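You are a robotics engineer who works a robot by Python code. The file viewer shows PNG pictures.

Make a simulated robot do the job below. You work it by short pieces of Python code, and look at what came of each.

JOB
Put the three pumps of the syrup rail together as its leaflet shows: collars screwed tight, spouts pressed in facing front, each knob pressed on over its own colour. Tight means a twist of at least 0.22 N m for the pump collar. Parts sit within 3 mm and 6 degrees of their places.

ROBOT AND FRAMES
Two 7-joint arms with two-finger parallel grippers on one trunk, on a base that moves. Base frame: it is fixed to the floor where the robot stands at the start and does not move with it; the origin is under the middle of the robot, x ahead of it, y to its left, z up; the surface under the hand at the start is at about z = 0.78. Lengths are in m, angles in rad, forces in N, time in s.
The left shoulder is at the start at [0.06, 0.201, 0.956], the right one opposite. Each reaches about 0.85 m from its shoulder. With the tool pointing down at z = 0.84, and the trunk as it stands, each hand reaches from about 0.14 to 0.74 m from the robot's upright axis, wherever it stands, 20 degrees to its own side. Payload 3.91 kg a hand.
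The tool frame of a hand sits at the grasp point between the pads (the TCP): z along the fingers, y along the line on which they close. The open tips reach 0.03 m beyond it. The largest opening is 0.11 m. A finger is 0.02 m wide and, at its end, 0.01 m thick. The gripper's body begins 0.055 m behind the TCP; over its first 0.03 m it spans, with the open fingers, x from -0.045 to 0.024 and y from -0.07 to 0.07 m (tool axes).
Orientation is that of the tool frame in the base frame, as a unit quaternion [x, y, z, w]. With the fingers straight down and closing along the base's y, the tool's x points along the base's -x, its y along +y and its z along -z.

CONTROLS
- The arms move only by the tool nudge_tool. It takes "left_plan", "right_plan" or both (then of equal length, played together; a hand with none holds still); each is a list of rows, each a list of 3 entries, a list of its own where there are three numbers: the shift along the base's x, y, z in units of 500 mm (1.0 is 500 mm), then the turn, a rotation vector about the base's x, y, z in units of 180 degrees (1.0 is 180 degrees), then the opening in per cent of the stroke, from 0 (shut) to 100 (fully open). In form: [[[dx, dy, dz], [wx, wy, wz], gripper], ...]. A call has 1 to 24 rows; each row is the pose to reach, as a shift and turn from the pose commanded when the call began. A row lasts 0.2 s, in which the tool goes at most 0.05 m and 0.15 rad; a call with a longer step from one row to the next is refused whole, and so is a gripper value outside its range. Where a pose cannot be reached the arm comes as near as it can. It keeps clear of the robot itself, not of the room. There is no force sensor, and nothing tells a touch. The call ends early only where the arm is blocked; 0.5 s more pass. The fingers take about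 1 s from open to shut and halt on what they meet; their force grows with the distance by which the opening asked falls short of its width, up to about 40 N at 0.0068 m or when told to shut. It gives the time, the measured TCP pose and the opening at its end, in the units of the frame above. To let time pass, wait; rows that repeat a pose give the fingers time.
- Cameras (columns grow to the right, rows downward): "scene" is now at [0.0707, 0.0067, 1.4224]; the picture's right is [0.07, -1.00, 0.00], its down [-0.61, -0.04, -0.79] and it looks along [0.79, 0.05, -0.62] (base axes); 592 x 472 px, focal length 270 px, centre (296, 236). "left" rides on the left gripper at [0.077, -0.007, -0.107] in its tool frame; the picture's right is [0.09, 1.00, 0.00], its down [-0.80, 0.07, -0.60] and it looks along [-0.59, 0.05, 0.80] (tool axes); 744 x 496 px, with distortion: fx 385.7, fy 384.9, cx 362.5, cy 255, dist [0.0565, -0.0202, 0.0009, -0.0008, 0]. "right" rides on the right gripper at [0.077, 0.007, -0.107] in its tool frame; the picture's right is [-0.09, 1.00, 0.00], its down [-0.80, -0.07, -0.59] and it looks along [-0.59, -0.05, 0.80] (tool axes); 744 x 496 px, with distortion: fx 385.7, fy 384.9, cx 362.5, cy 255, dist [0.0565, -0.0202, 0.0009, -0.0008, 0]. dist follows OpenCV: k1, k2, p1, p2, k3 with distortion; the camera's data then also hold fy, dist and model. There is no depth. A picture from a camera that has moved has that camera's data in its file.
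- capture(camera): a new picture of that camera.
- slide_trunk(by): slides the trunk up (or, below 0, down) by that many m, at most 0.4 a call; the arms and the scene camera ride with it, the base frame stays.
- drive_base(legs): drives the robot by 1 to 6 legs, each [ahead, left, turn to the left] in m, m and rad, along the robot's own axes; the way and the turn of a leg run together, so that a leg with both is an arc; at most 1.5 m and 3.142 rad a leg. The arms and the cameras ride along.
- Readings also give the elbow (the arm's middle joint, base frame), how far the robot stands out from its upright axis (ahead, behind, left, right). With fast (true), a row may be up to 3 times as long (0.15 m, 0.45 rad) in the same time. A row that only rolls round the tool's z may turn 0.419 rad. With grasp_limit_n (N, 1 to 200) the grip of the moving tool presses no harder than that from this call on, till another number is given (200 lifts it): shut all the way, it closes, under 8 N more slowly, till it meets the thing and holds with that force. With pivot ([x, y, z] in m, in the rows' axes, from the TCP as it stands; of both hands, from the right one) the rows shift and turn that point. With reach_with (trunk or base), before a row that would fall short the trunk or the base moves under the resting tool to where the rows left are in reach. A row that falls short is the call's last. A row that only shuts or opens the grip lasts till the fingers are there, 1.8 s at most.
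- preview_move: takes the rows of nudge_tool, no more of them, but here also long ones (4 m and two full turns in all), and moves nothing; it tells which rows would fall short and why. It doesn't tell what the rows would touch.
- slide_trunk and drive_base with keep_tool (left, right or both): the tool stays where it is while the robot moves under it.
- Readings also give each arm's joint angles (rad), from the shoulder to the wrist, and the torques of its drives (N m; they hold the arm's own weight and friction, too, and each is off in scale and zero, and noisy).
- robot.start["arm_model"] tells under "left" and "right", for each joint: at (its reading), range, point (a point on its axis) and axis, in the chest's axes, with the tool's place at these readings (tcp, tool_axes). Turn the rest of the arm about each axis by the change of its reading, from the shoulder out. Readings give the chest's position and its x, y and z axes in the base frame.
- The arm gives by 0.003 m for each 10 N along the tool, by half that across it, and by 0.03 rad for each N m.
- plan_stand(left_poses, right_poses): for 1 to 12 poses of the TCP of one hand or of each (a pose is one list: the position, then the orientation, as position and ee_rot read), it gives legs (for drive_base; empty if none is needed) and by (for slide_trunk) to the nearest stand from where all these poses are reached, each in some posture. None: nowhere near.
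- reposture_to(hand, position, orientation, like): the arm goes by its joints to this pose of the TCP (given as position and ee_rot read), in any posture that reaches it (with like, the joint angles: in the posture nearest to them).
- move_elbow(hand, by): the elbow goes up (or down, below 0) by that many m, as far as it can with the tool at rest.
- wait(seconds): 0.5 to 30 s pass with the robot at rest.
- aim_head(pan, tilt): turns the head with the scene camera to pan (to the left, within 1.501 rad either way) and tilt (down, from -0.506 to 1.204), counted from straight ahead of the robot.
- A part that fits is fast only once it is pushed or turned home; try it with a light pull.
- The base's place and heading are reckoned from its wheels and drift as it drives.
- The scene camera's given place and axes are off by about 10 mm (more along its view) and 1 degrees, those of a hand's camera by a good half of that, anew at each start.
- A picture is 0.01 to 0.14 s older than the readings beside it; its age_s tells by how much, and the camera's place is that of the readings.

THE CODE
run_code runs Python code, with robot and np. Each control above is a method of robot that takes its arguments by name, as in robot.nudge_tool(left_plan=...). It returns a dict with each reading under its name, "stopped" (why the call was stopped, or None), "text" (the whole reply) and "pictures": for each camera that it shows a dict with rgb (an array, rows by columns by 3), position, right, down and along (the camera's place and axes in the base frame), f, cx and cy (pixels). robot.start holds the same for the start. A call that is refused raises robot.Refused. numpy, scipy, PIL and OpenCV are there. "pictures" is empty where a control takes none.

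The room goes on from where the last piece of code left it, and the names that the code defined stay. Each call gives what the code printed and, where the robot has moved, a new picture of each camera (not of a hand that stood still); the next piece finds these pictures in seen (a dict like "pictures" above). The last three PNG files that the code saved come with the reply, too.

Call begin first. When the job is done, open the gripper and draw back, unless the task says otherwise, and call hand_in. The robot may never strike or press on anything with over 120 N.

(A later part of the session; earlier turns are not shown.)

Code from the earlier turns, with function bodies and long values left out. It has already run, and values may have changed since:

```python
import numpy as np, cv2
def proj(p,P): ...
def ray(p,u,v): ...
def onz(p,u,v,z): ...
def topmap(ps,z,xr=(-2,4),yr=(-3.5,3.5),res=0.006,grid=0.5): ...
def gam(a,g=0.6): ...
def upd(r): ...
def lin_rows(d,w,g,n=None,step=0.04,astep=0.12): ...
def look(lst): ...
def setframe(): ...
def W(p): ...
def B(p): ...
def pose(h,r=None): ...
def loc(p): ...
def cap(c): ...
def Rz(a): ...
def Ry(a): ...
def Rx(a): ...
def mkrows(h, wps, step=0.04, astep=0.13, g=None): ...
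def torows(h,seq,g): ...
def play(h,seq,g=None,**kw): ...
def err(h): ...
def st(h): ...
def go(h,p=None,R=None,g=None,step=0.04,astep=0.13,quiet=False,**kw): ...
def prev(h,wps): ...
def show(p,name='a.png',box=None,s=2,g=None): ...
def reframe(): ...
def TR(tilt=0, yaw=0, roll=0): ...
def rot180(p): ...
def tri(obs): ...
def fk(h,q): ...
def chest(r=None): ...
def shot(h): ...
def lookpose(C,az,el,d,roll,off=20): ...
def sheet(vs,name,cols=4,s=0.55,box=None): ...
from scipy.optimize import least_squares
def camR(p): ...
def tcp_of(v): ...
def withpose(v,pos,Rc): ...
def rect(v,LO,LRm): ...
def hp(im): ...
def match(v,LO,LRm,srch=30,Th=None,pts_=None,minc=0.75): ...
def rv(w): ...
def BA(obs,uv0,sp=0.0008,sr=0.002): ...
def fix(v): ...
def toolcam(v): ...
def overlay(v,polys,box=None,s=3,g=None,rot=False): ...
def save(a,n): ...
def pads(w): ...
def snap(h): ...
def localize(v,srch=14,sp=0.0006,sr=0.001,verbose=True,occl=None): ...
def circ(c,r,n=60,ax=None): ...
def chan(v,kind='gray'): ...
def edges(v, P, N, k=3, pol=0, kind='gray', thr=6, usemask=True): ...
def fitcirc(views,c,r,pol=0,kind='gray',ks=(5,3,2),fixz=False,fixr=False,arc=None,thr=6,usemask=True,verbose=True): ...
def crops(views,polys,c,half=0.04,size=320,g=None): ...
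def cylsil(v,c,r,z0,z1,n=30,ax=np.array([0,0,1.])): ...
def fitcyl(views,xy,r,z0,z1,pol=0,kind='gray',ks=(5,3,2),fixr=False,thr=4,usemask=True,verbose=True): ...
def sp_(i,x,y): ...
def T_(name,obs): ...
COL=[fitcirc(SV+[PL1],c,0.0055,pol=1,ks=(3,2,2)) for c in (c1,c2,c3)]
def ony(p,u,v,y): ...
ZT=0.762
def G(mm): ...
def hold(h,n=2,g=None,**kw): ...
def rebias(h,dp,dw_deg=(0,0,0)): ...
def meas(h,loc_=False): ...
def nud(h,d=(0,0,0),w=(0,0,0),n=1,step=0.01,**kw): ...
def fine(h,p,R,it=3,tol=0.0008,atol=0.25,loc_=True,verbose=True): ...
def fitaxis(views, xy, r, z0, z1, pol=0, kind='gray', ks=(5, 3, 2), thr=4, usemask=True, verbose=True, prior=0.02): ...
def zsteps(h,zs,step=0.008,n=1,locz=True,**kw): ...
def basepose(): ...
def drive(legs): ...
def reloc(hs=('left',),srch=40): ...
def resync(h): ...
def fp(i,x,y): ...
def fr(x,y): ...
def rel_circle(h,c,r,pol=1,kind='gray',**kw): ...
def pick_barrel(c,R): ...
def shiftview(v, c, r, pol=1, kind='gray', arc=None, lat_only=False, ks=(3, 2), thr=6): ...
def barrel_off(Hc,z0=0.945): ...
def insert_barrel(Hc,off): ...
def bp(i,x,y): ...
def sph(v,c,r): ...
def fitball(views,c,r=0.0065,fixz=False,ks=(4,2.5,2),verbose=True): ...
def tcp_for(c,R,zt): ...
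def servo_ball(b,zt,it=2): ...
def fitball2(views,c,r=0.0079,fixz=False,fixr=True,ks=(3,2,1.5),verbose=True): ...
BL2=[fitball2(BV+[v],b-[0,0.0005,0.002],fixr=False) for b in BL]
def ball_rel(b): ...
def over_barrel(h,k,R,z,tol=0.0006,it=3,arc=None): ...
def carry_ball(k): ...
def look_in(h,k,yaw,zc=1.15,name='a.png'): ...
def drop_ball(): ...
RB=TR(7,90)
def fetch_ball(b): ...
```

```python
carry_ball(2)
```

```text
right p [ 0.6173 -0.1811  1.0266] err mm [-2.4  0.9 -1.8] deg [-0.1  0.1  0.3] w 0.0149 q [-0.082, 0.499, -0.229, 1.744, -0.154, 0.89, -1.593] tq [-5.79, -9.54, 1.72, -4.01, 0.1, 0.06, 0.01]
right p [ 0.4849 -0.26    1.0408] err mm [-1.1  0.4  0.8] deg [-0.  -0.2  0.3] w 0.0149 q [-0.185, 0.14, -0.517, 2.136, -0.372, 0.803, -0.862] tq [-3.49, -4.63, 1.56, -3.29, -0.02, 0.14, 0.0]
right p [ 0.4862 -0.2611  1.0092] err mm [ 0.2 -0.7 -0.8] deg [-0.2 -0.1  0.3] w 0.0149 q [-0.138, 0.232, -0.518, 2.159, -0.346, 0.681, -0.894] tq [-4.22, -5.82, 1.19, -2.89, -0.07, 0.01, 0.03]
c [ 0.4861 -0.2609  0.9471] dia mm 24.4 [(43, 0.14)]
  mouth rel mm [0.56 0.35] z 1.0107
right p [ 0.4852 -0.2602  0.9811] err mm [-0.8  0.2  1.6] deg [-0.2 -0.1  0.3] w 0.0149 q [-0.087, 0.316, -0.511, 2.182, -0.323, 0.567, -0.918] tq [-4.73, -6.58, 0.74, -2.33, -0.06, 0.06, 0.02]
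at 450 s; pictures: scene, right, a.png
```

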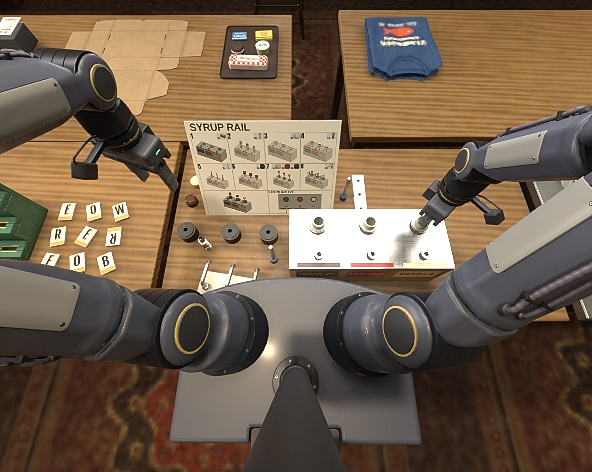

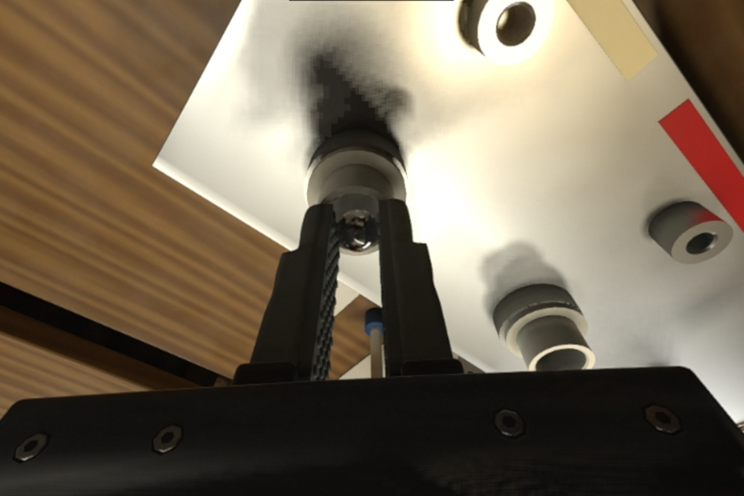

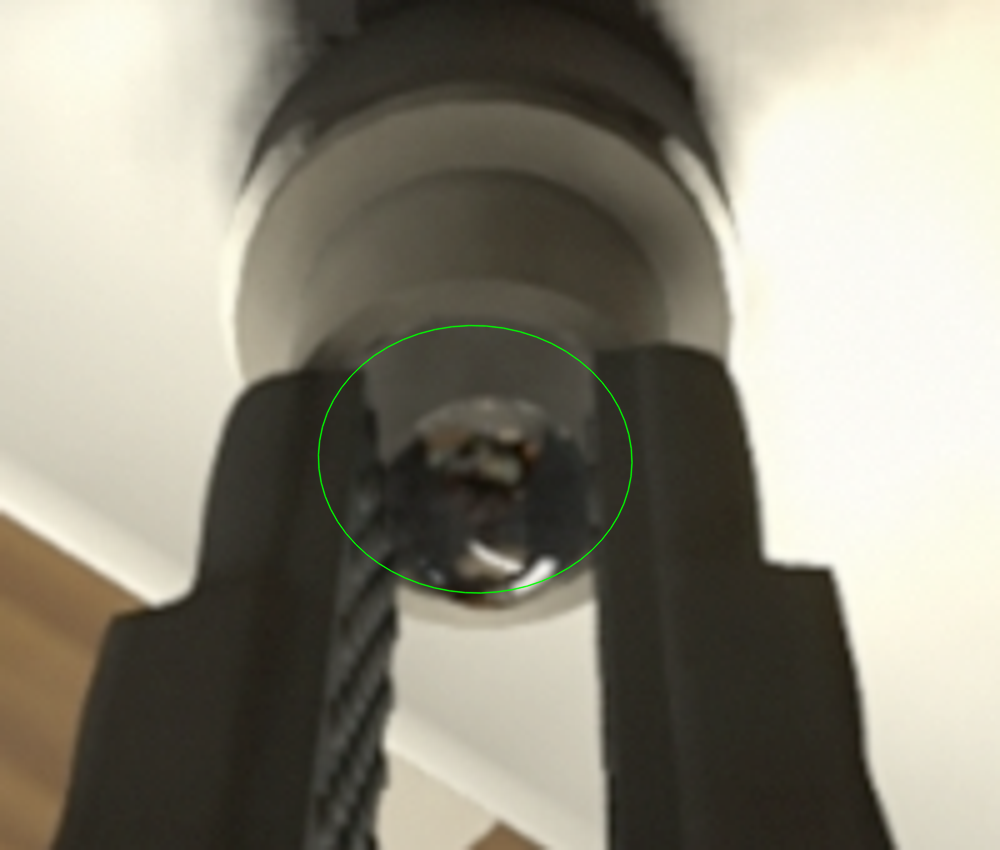

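```python
drop_ball()
v=look_in('right',2,45)
go('right',[0.52,-0.25,1.10],TR(0,0,30),g=G(45))
go('left',[0.62,0.22,1.12],TR(0),g=100)
drive([[-0.22,-0.04,0]]); reloc(); resync('left'); resync('right')
upd(robot.aim_head(pan=0.1,tilt=1.0))
```

```text
right p [ 0.5281 -0.2309  1.0406] err mm [-1.5 -1.5  1.1] deg [0.1 0.1 0.1] w 0.0199 q [-0.36, 0.396, -0.524, 1.941, -0.408, 1.005, -0.646] tq [-5.44, -6.01, 1.24, -3.91, -0.05, 0.43, 0.04]
right p [ 0.5168 -0.2502  1.101 ] err mm [-3.2 -0.2  1. ] deg [ 0.  -0.1  0.1] w 0.0451 q [-0.349, 0.108, -0.555, 1.962, -0.333, 1.038, -0.562] tq [-3.85, -3.45, 1.94, -4.42, -0.06, 0.13, -0.05]
left p [0.621  0.2226 1.1193] err mm [ 1.   2.6 -0.7] deg [ 0.2 -0.1  0.2] w 0.1102 q [-0.283, 0.45, -0.049, 1.621, -0.351, 1.178, 0.394] tq [-4.01, -9.75, 2.0, -6.44, 0.01, -0.01, 0.03]
base [-0.071   0.0243  0.    ] 0.29 chest z 1.1447
loc n 53 d mm [ 0.01 -0.91 -0.92] deg [-0.06  0.13 -0.11] res 0.05
loc n 51 d mm [-0.14  0.   -0.04] deg [ 0.   -0.02 -0.  ] res 0.05
dz -0.0009568890729410029
reloc yaw -0.11 base [-0.0715  0.0243  0.    ] 0.18
resync left [ 0.7  7.1 -1.6]
resync right [-2.2  2.1  0.5]
at 461 s; pictures: scene, right, left, a.png
```

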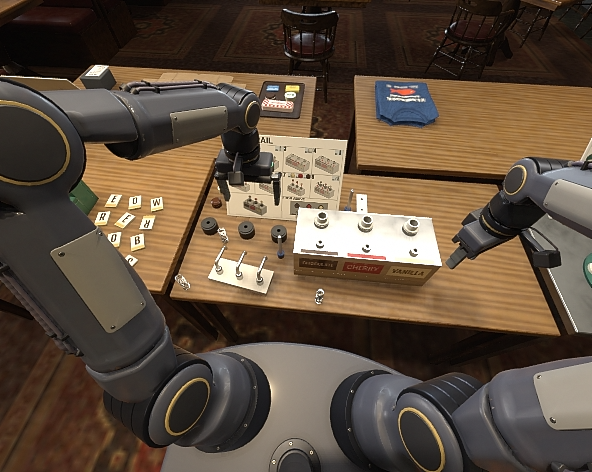

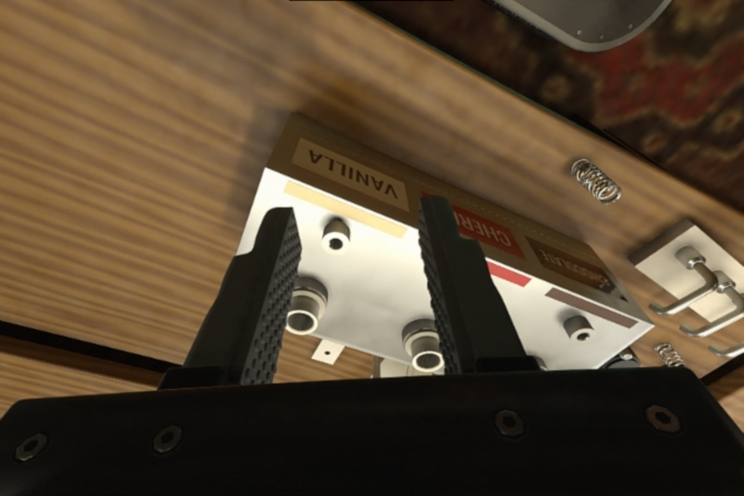

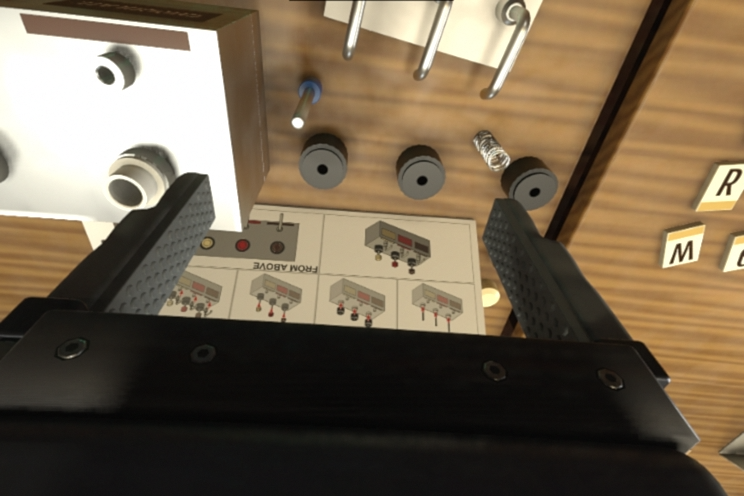

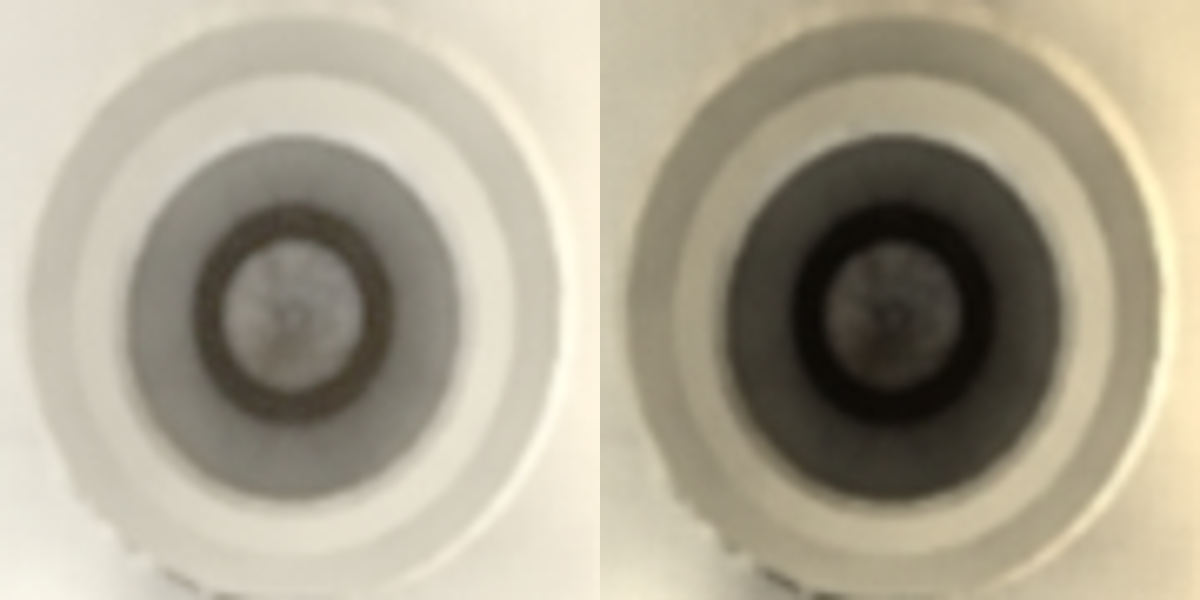

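```python
SP=[np.array([0.4741,0.344,0.8265]),np.array([0.2875,0.4264,0.826]),np.array([0.288,-0.005,0.826])]
go('left',[0.45,0.34,1.02],TR(0,0,-30),g=G(50))
go('left',[0.474,0.37,0.93],TR(10,-90),step=0.03); hold('left'); sa=localize(snap('left'))
go('left',[0.474,0.344,0.92],TR(0,0,0),step=0.03); hold('left'); sb=localize(snap('left'))
def spring_polys(c,r=0.0105): return [circ(c,r),circ([c[0],c[1],ZT],r)]
sheet(crops([sa,sb],spring_polys(SP[0]),SP[0]-[0,0,0.025],0.04,800),'a.png',cols=2,s=1)
```

```text
left p [0.4494 0.3403 1.0196] err mm [-0.6  0.3 -0.4] deg [-0.1 -0.2 -0.1] w 0.0827 q [0.161, 0.627, -0.014, 1.482, -0.398, 1.004, -0.49] tq [-5.58, -13.18, 2.25, -6.02, -0.1, 0.0, 0.03]
left p [0.4728 0.3674 0.9313] err mm [-1.2 -2.6  1.3] deg [-0.2 -0.1  0.2] w 0.0501 q [0.501, 0.864, 0.281, 1.311, -0.459, 0.977, -1.635] tq [-5.84, -16.6, 3.65, -4.6, 0.13, 0.0, 0.02]
loc n 9 d mm [1.07 1.03 0.41] deg [ 0.01 -0.02  0.03] res 0.05
left p [0.4718 0.3404 0.9222] err mm [-2.2 -3.6  2.2] deg [ 0.  -0.1 -0.1] w 0.0501 q [0.103, 0.864, -0.208, 1.401, -0.251, 0.817, -0.072] tq [-5.47, -15.03, 1.66, -5.38, -0.05, 0.07, -0.05]
few 6
at 469 s; pictures: scene, left, a.png
```

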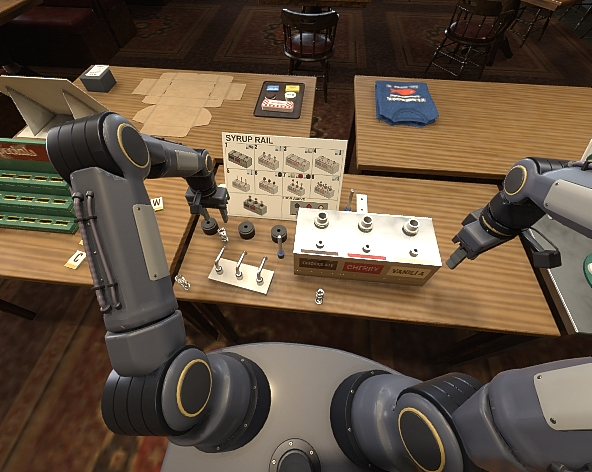

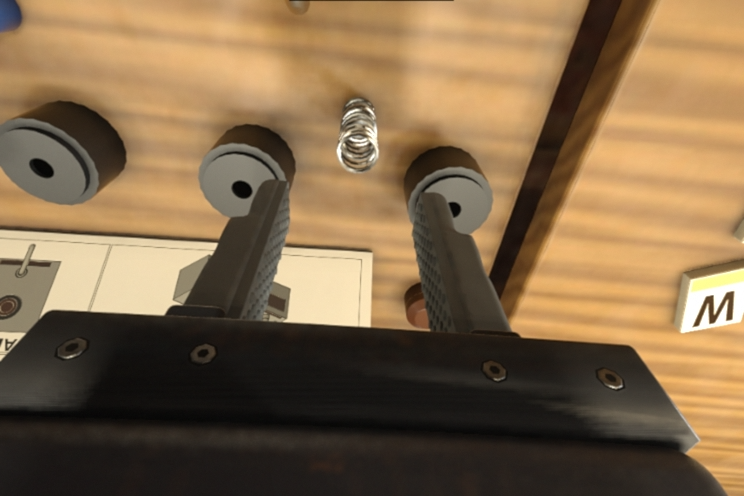

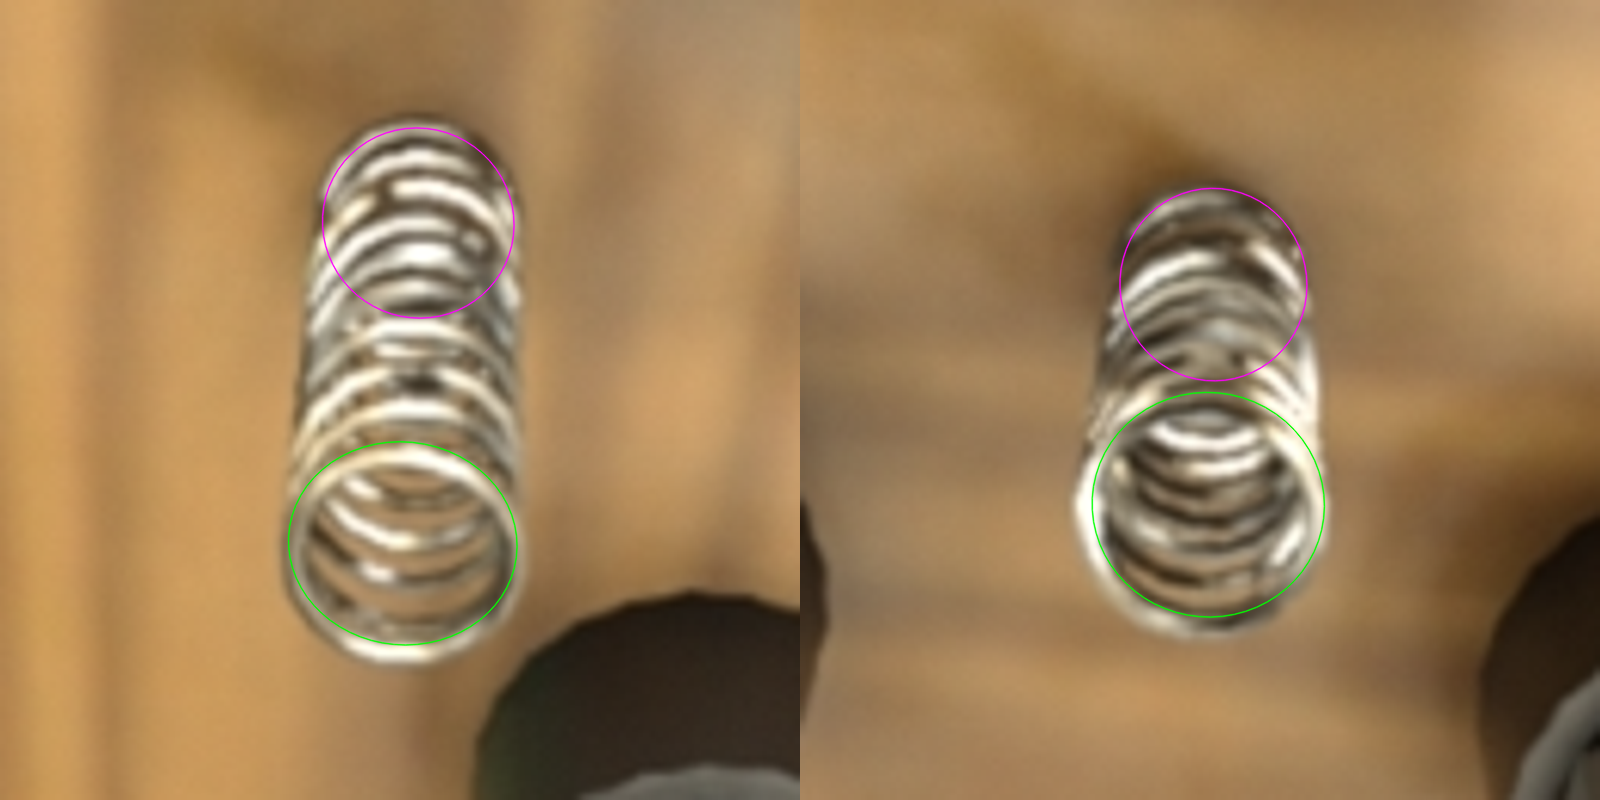

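```python
def silparts(v,x,y,r,z0,z1,parts=('side','top','bot')):
    out=[]
    d=np.array([x,y])-v['position'][:2]; a0=np.arctan2(d[1],d[0])
    if 'side' in parts: out+=cylsil(v,[x,y,0],r,z0,z1,24)
    for nm,z,aa in (('top',z1,a0),('bot',z0,a0+np.pi)):
        if nm in parts:
            a=aa+np.linspace(-1.35,1.35,28); N=np.stack([np.cos(a),np.sin(a),0*a],1); out.append((np.array([x,y,z])+r*N,N))
    return out
def fitsil(views,x0,free=(0,1),pol=-1,kind='sat',ks=(5,3,2),thr=6,parts=('side','top','bot'),usemask=False,verbose=True):
    x=np.array(x0,float); free=list(free)   # x,y,r,z0,z1
    for k in ks:
        E=[]
        for v in views:
            for s,(P,N) in enumerate(silparts(v,*x,parts)):
                i,px,n=edges(v,P,N,k,pol,kind,thr,usemask)
                if len(i)>3: E.append((v,s,i,px,n))
        def f(y,sep=False):
            z=x.copy(); z[free]=y
            o=[((proj(v,silparts(v,*z,parts)[s][0][i])[0]-px)*n).sum(1) for v,s,i,px,n in E]
            return o if sep else np.concatenate(o)
        x[free]=least_squares(f,x[free],loss='cauchy',f_scale=0.7,x_scale=0.001).x
    if verbose: print('sil',x.round(4),[(len(e),round(float(np.median(abs(e))),2)) for e in f(x[free],True)])
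    return x
xs=fitsil([sa,sb],[0.474,0.344,0.011,ZT,0.829],free=(0,1,2,4))
def silpolys(v,x): return [P for P,N in silparts(v,*x)]
sheet(sum([crops([v],silpolys(v,xs),[xs[0],xs[1],0.80],0.04,800) for v in (sa,sb)],[]),'a.png',cols=2,s=1)
```

```text
sil [0.4744 0.3438 0.011  0.762  0.8289] [(24, 0.46), (24, 0.62), (28, 0.3), (26, 0.81), (24, 0.26), (23, 0.7), (28, 0.77), (23, 0.47)]
at 469 s; pictures: a.png
```

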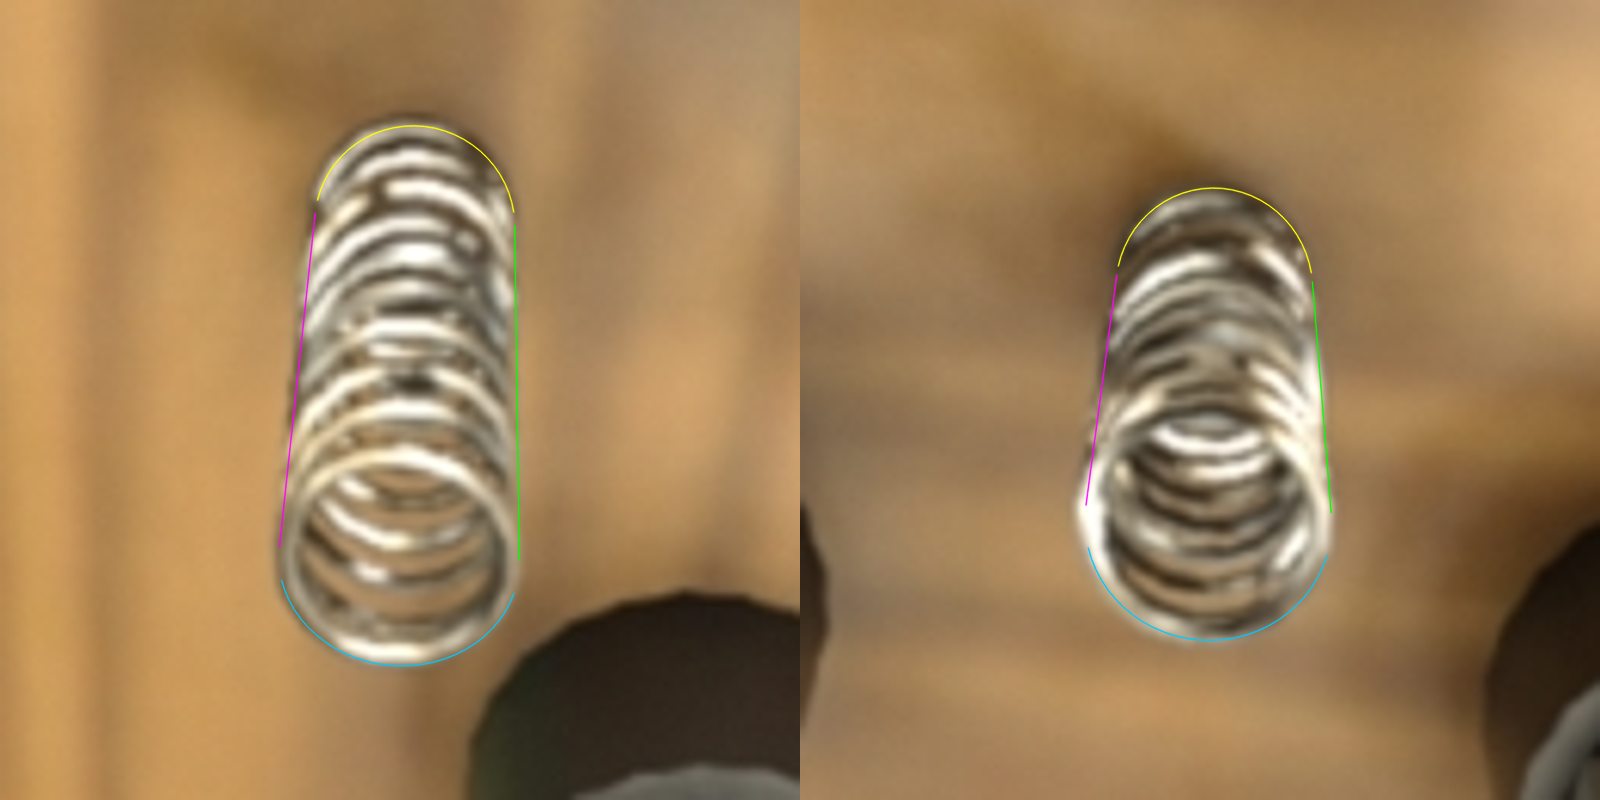

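```python
def rel_sil(h,x0,**kw):
    v=snap(h); p,R=pose(h); dz=(p[2]-v['tp'][2])/2; v['position']=v['position']+[0,0,dz]; v['tp']=v['tp']+[0,0,dz]
    x=fitsil([v],x0,verbose=False,**kw); d=x[:2]-v['tp'][:2]; print('  rel mm',(d*1000).round(1),'tcp z',v['tp'][2].round(4),'xy',x[:2].round(4)); return d,v,x
def servo_pick(h,x0,R,zh,zg,tol=0.0007,**kw):
    go(h,[x0[0],x0[1],zh],R,step=0.02); hold(h,1)
    d,v,x=rel_sil(h,x0,ks=(7,4,2),**kw); assert np.abs(d).max()<0.007
    nud(h,[d[0],d[1],0],n=0)
    nud(h,[0,0,zg-v['tp'][2]],step=0.012,n=2)
    for i in range(3):
        d,v,x=rel_sil(h,x,**kw); dz=zg-v['tp'][2]
        if (np.abs(d).max()<tol and abs(dz)<0.0012) or i==2: break
        assert np.abs(d).max()<0.005
        nud(h,[0.8*d[0],0.8*d[1],0.7*dz],n=2)
    save(overlay(v,silpolys(v,x),(250,60,470,330),3.5,0.8),'b.png')
    return v,x
def pick_spring(h,c,R):
    hold(h,1,g=G(40))
    v,x=servo_pick(h,[c[0],c[1],0.011,ZT,0.829],R,0.88,0.84)
    hold(h,1,g=G(28)); hold(h,4,g=0,grasp_limit_n=6); st(h); va=snap(h)
    nud(h,[0,0,0.03],step=0.008); st(h); vb=snap(h)
    sheet([gam(va['rgb'],0.8),gam(vb['rgb'],0.8)],'a.png',cols=2,s=3.2,box=(250,80,470,330))
pick_spring('left',xs,TR(0))
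```

```text
left p [0.4718 0.3406 0.8801] err mm [-2.7 -3.2  0.1] deg [-0.   0.1 -0. ] w 0.0406 q [0.127, 0.951, -0.208, 1.384, -0.253, 0.747, -0.068] tq [-5.76, -15.8, 1.19, -4.56, -0.06, -0.08, -0.04]
Traceback (most recent call last):
  File "code77", line 7, in servo_pick
    d,v,x=rel_sil(h,x0,ks=(7,4,2),**kw); assert np.abs(d).max()<0.007
          ~~~~~~~^^^^^^^^^^^^^^^^^^^^^^
  File "code77", line 4, in rel_sil
    x=fitsil([v],x0,verbose=False,**kw); d=x[:2]-v['tp'][:2]; print('  rel mm',(d*1000).round(1),'tcp z',v['tp'][2].round(4),'xy',x[:2].round(4)); return d,v,x
  File "code76", line 22, in fitsil
    x[free]=least_squares(f,x[free],loss='cauchy',f_scale=0.7,x_scale=0.001).x
            ~~~~~~~~~~~~~^^^^^^^^^^^^^^^^^^^^^^^^^^^^^^^^^^^^^^^^^^^^^^^^^^^
  File "code76", line 21, in f
    return o if sep else np.concatenate(o)
                         ~~~~~~~~~~~~~~^^^
ValueError: need at least one array to concatenate
at 471 s; pictures: scene, left
```

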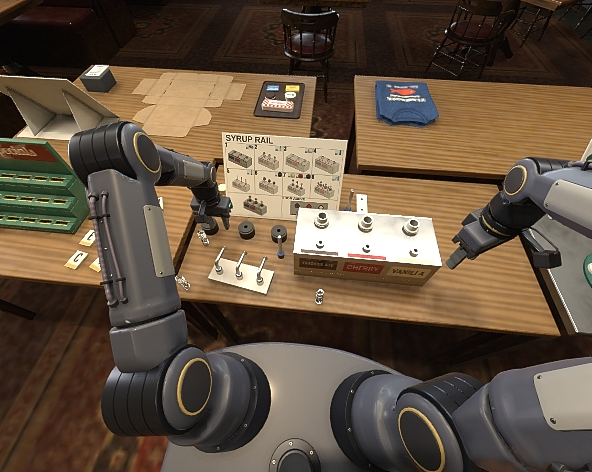

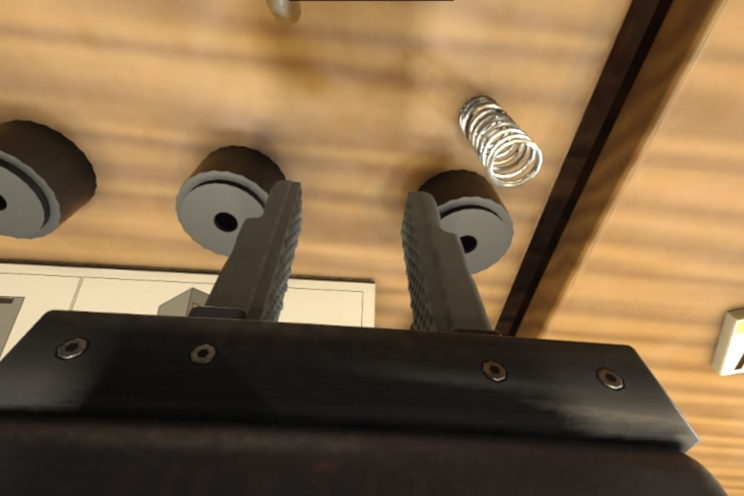

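```python
w0=snap('left')
go('left',[0.45,0.38,0.96],TR(0),step=0.02); hold('left'); w1=localize(snap('left'))
upd(robot.wait(seconds=2)); w2=localize(snap('left'))
c=onz(w0,515,160,0.829); print(c, onz(w0,480,118,ZT))
xs2=fitsil([w0,w1],[c[0],c[1],0.011,ZT,0.829],free=(0,1,2,4),ks=(7,4,2))
fitsil([w2],xs2)
polys=silpolys(w1,xs2)+[circ(k[:3],0.006) for k in COL]
save(overlay(w1,polys,(0,0,744,340),2.2),'a.png')
sheet(crops([w0],silpolys(w0,xs2),[xs2[0],xs2[1],0.8],0.05,700)+crops([w1],silpolys(w1,xs2),[xs2[0],xs2[1],0.8],0.05,700),'b.png',cols=2,s=1)
```

```text
left p [0.4478 0.3776 0.9614] err mm [-2.2 -2.4  1.4] deg [-0.   0.1 -0. ] w 0.0406 q [0.148, 0.733, -0.209, 1.459, -0.255, 0.871, -0.145] tq [-5.92, -14.35, 1.27, -5.6, -0.06, 0.03, 0.07]
few 5
few 5
[0.4554 0.4101 0.829 ] [0.4582 0.412  0.762 ]
sil [0.4529 0.4095 0.0091 0.762  0.8355] [(10, 0.89), (4, 0.16), (13, 0.69)]
sil [0.4526 0.4082 0.0091 0.762  0.8355] [(11, 0.39)]
at 475 s; pictures: scene, left, a.png, b.png
```

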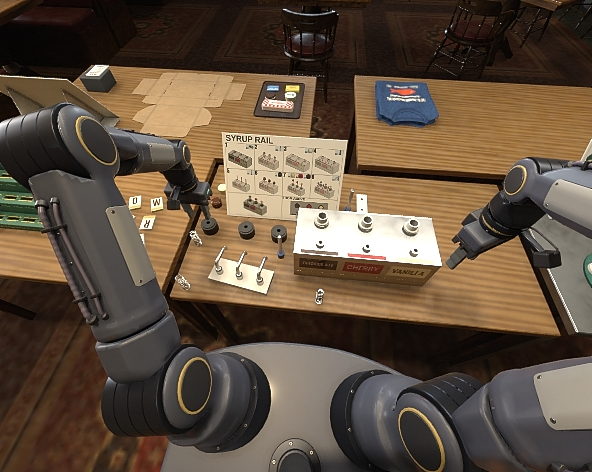

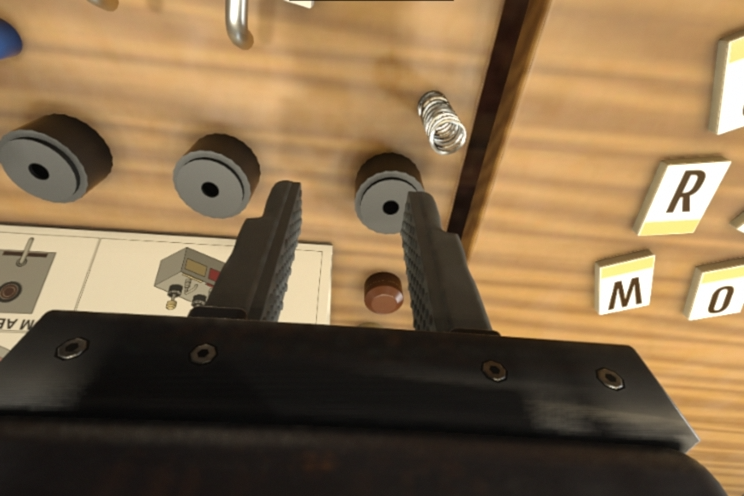

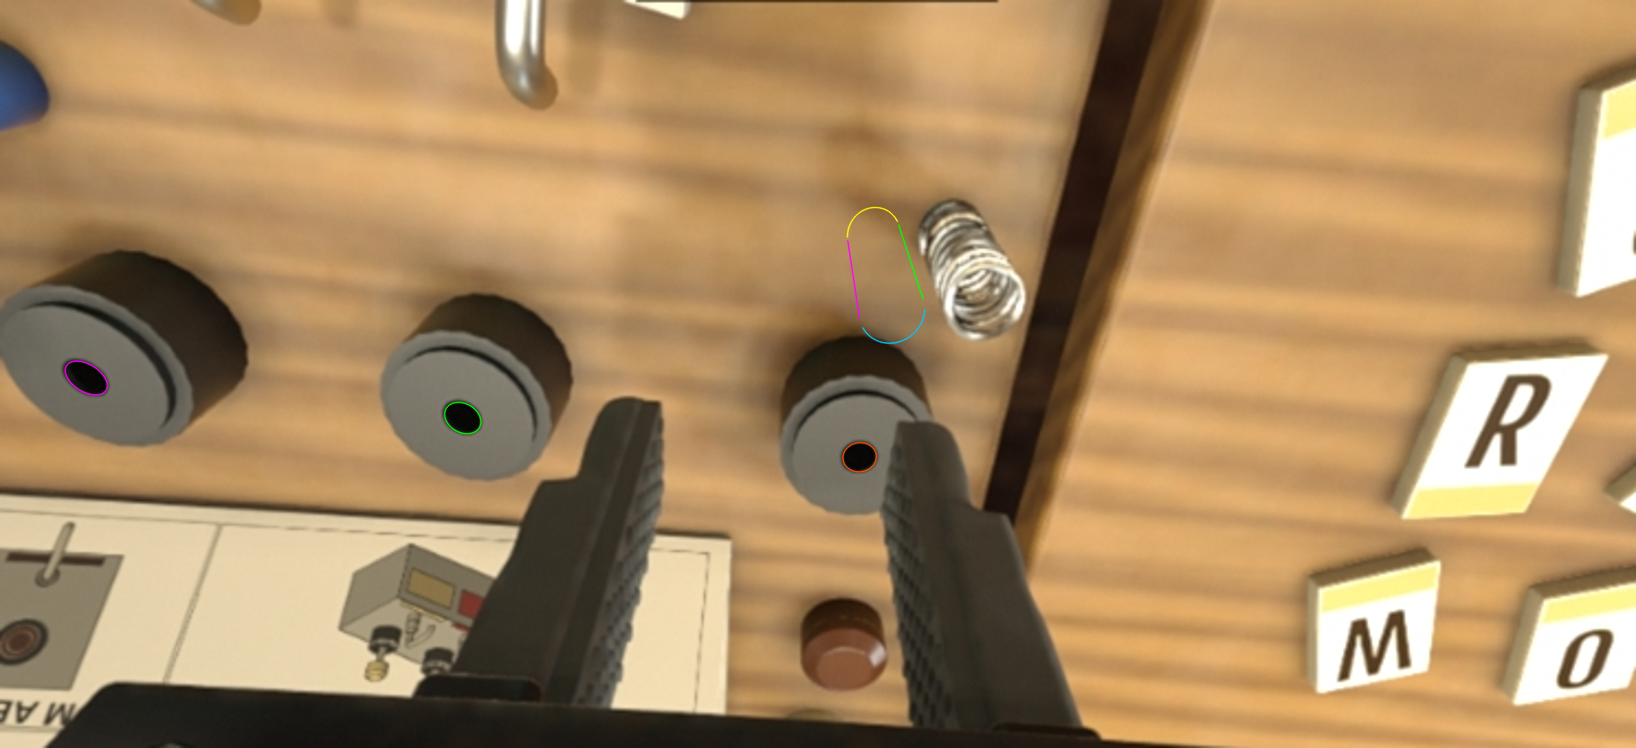

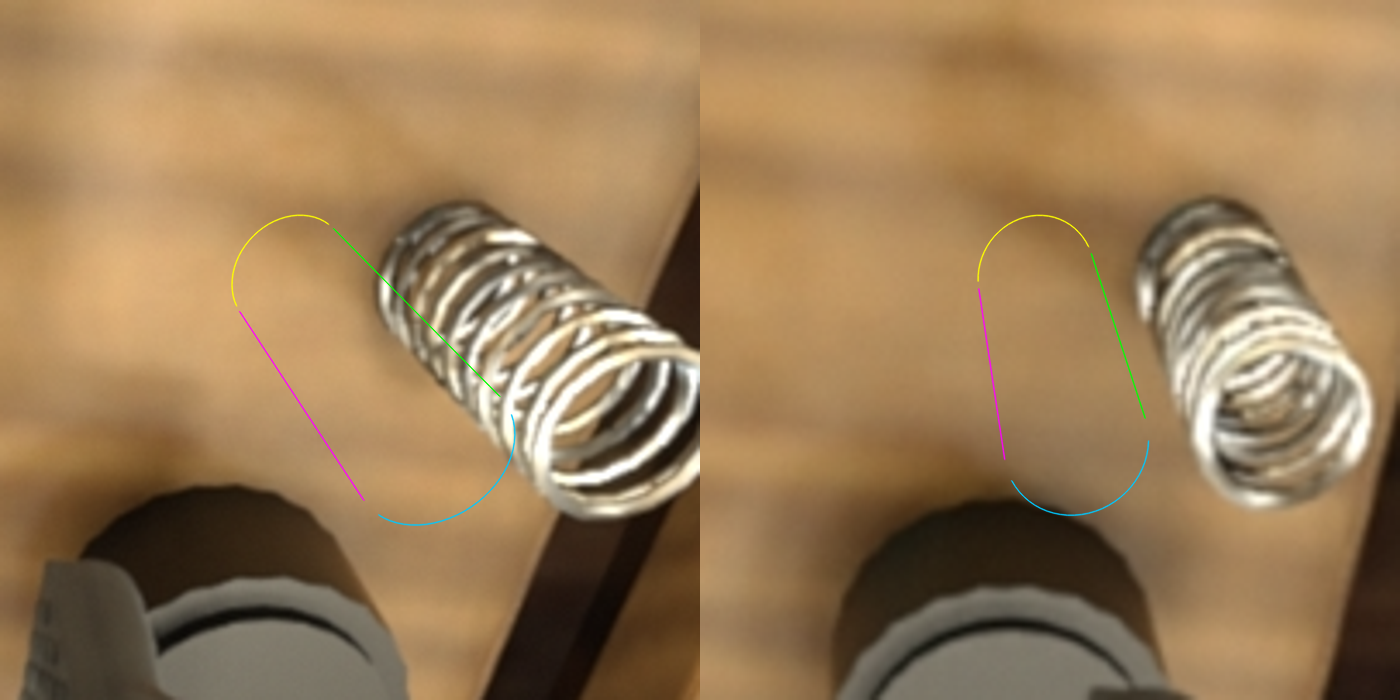

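```python
c=onz(w1,446,135,0.829); print(c)
xs2=fitsil([w0,w1],[c[0],c[1],0.011,ZT,0.829],free=(0,1),ks=(7,4,2))
for w in (w0,w1,w2): fitsil([w],xs2)
go('left',[xs2[0],xs2[1],0.90],TR(0),step=0.02); hold('left',2)
d,v,x=rel_sil('left',xs2,ks=(7,4,2))
save(overlay(v,silpolys(v,x),(200,40,520,330),3,0.8),'b.png')
```

```text
[0.4491 0.4355 0.829 ]
sil [0.4513 0.4361 0.011  0.762  0.829 ] [(18, 0.94), (24, 1.09), (28, 0.19), (28, 0.85), (21, 1.0), (18, 1.04), (26, 1.06), (28, 0.42)]
sil [0.4516 0.4357 0.011  0.762  0.829 ] [(21, 1.13), (23, 0.55), (27, 0.35), (28, 0.25)]
sil [0.4508 0.4368 0.011  0.762  0.829 ] [(24, 0.57), (24, 0.68), (28, 0.49), (26, 0.28)]
sil [0.4509 0.4368 0.011  0.762  0.829 ] [(24, 0.56), (24, 0.58), (28, 0.6), (27, 0.29)]
left p [0.4483 0.4345 0.9014] err mm [-3.  -1.6  1.4] deg [-0.1  0.1 -0.1] w 0.0406 q [0.307, 0.86, -0.192, 1.358, -0.239, 0.799, -0.272] tq [-5.84, -16.37, 1.0, -4.72, -0.08, -0.14, 0.07]
  rel mm [3.8 0.9] tcp z 0.9018 xy [0.4501 0.4366]
at 477 s; pictures: scene, left, b.png
```

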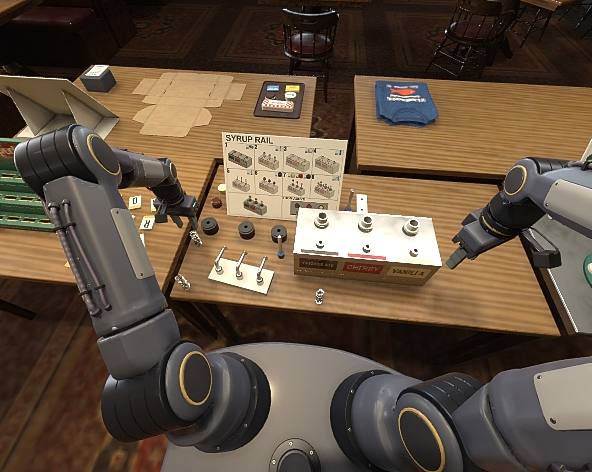

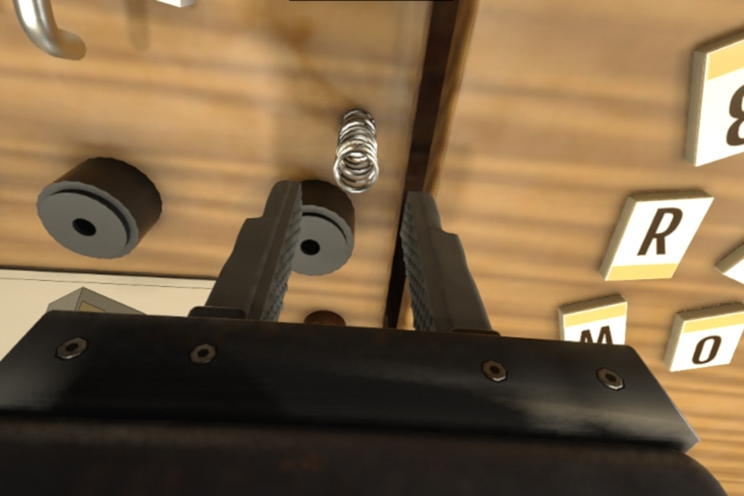

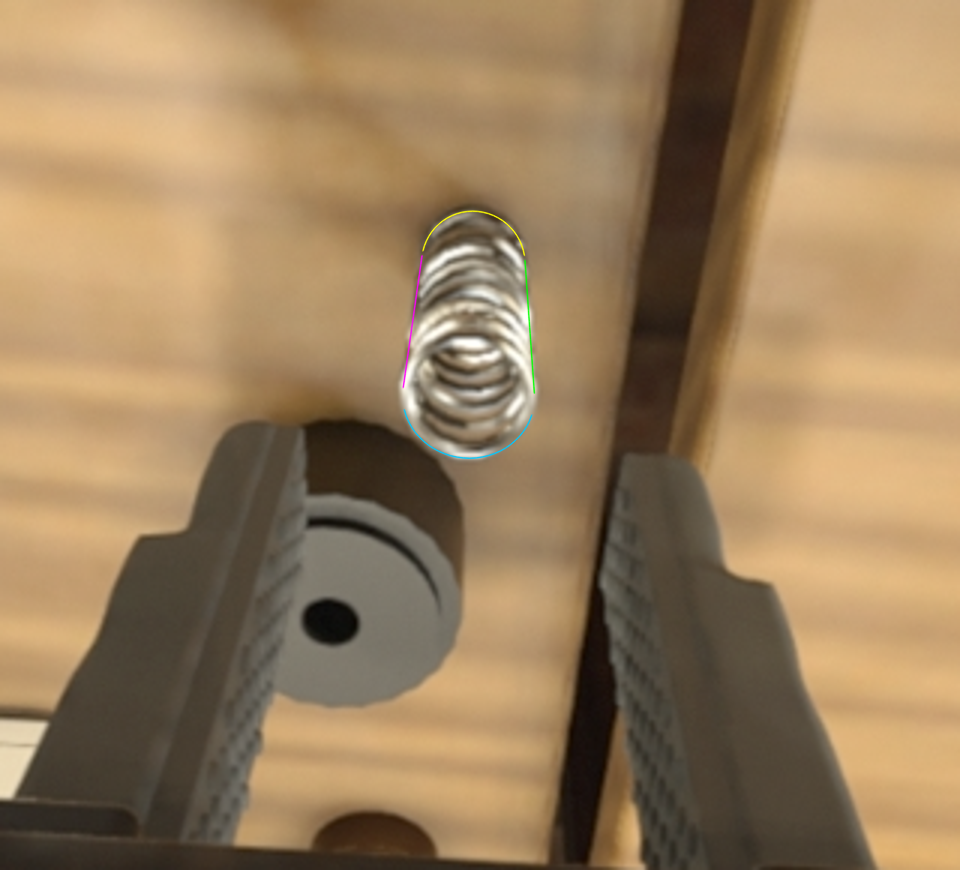

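```python
rebias('left',[-0.0025,-0.002,0.001])
def pick_spring(h,c,R,parts=('side','top','bot')):
    hold(h,1,g=G(40))
    v,x=servo_pick(h,[c[0],c[1],0.011,ZT,0.829],R,0.88,0.84,parts=parts)
    hold(h,1,g=G(28)); hold(h,4,g=0,grasp_limit_n=6); st(h); va=snap(h)
    nud(h,[0,0,0.03],step=0.008); st(h); vb=snap(h)
    sheet([gam(va['rgb'],0.8),gam(vb['rgb'],0.8)],'a.png',cols=2,s=3.2,box=(250,80,470,330))
pick_spring('left',[0.4508,0.4366],TR(0),parts=('side','bot'))
```

```text
left p [0.4499 0.4382 0.8788] err mm [-0.9  1.6 -1.2] deg [-0.   0.2 -0.1] w 0.0406 q [0.326, 0.915, -0.192, 1.328, -0.239, 0.773, -0.279] tq [-5.62, -16.5, 1.63, -5.09, 0.01, -0.03, -0.03]
  rel mm [ 0.3 -1.8] tcp z 0.8792 xy [0.4511 0.4353]
  rel mm [-1.   1.9] tcp z 0.8403 xy [0.45   0.4368]
  rel mm [-0.2  0.8] tcp z 0.8423 xy [0.45   0.4361]
  rel mm [-0.6 -0.4] tcp z 0.8404 xy [0.4489 0.437 ]
left p [0.4509 0.4369 0.8403] err mm [ 0.8 -0.   1.3] deg [-0.1 -0.1 -0.1] w 0.0223 q [0.351, 0.998, -0.19, 1.306, -0.239, 0.703, -0.278] tq [-5.77, -16.93, 1.2, -4.51, -0.06, -0.02, 0.01]
left p [0.4512 0.4357 0.8705] err mm [ 1.  -1.2  1.5] deg [-0.1 -0.1 -0.1] w 0.0223 q [0.33, 0.93, -0.192, 1.332, -0.239, 0.747, -0.276] tq [-5.6, -15.93, 1.03, -5.12, -0.02, 0.06, 0.05]
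at 485 s; pictures: scene, left, b.png, a.png
```

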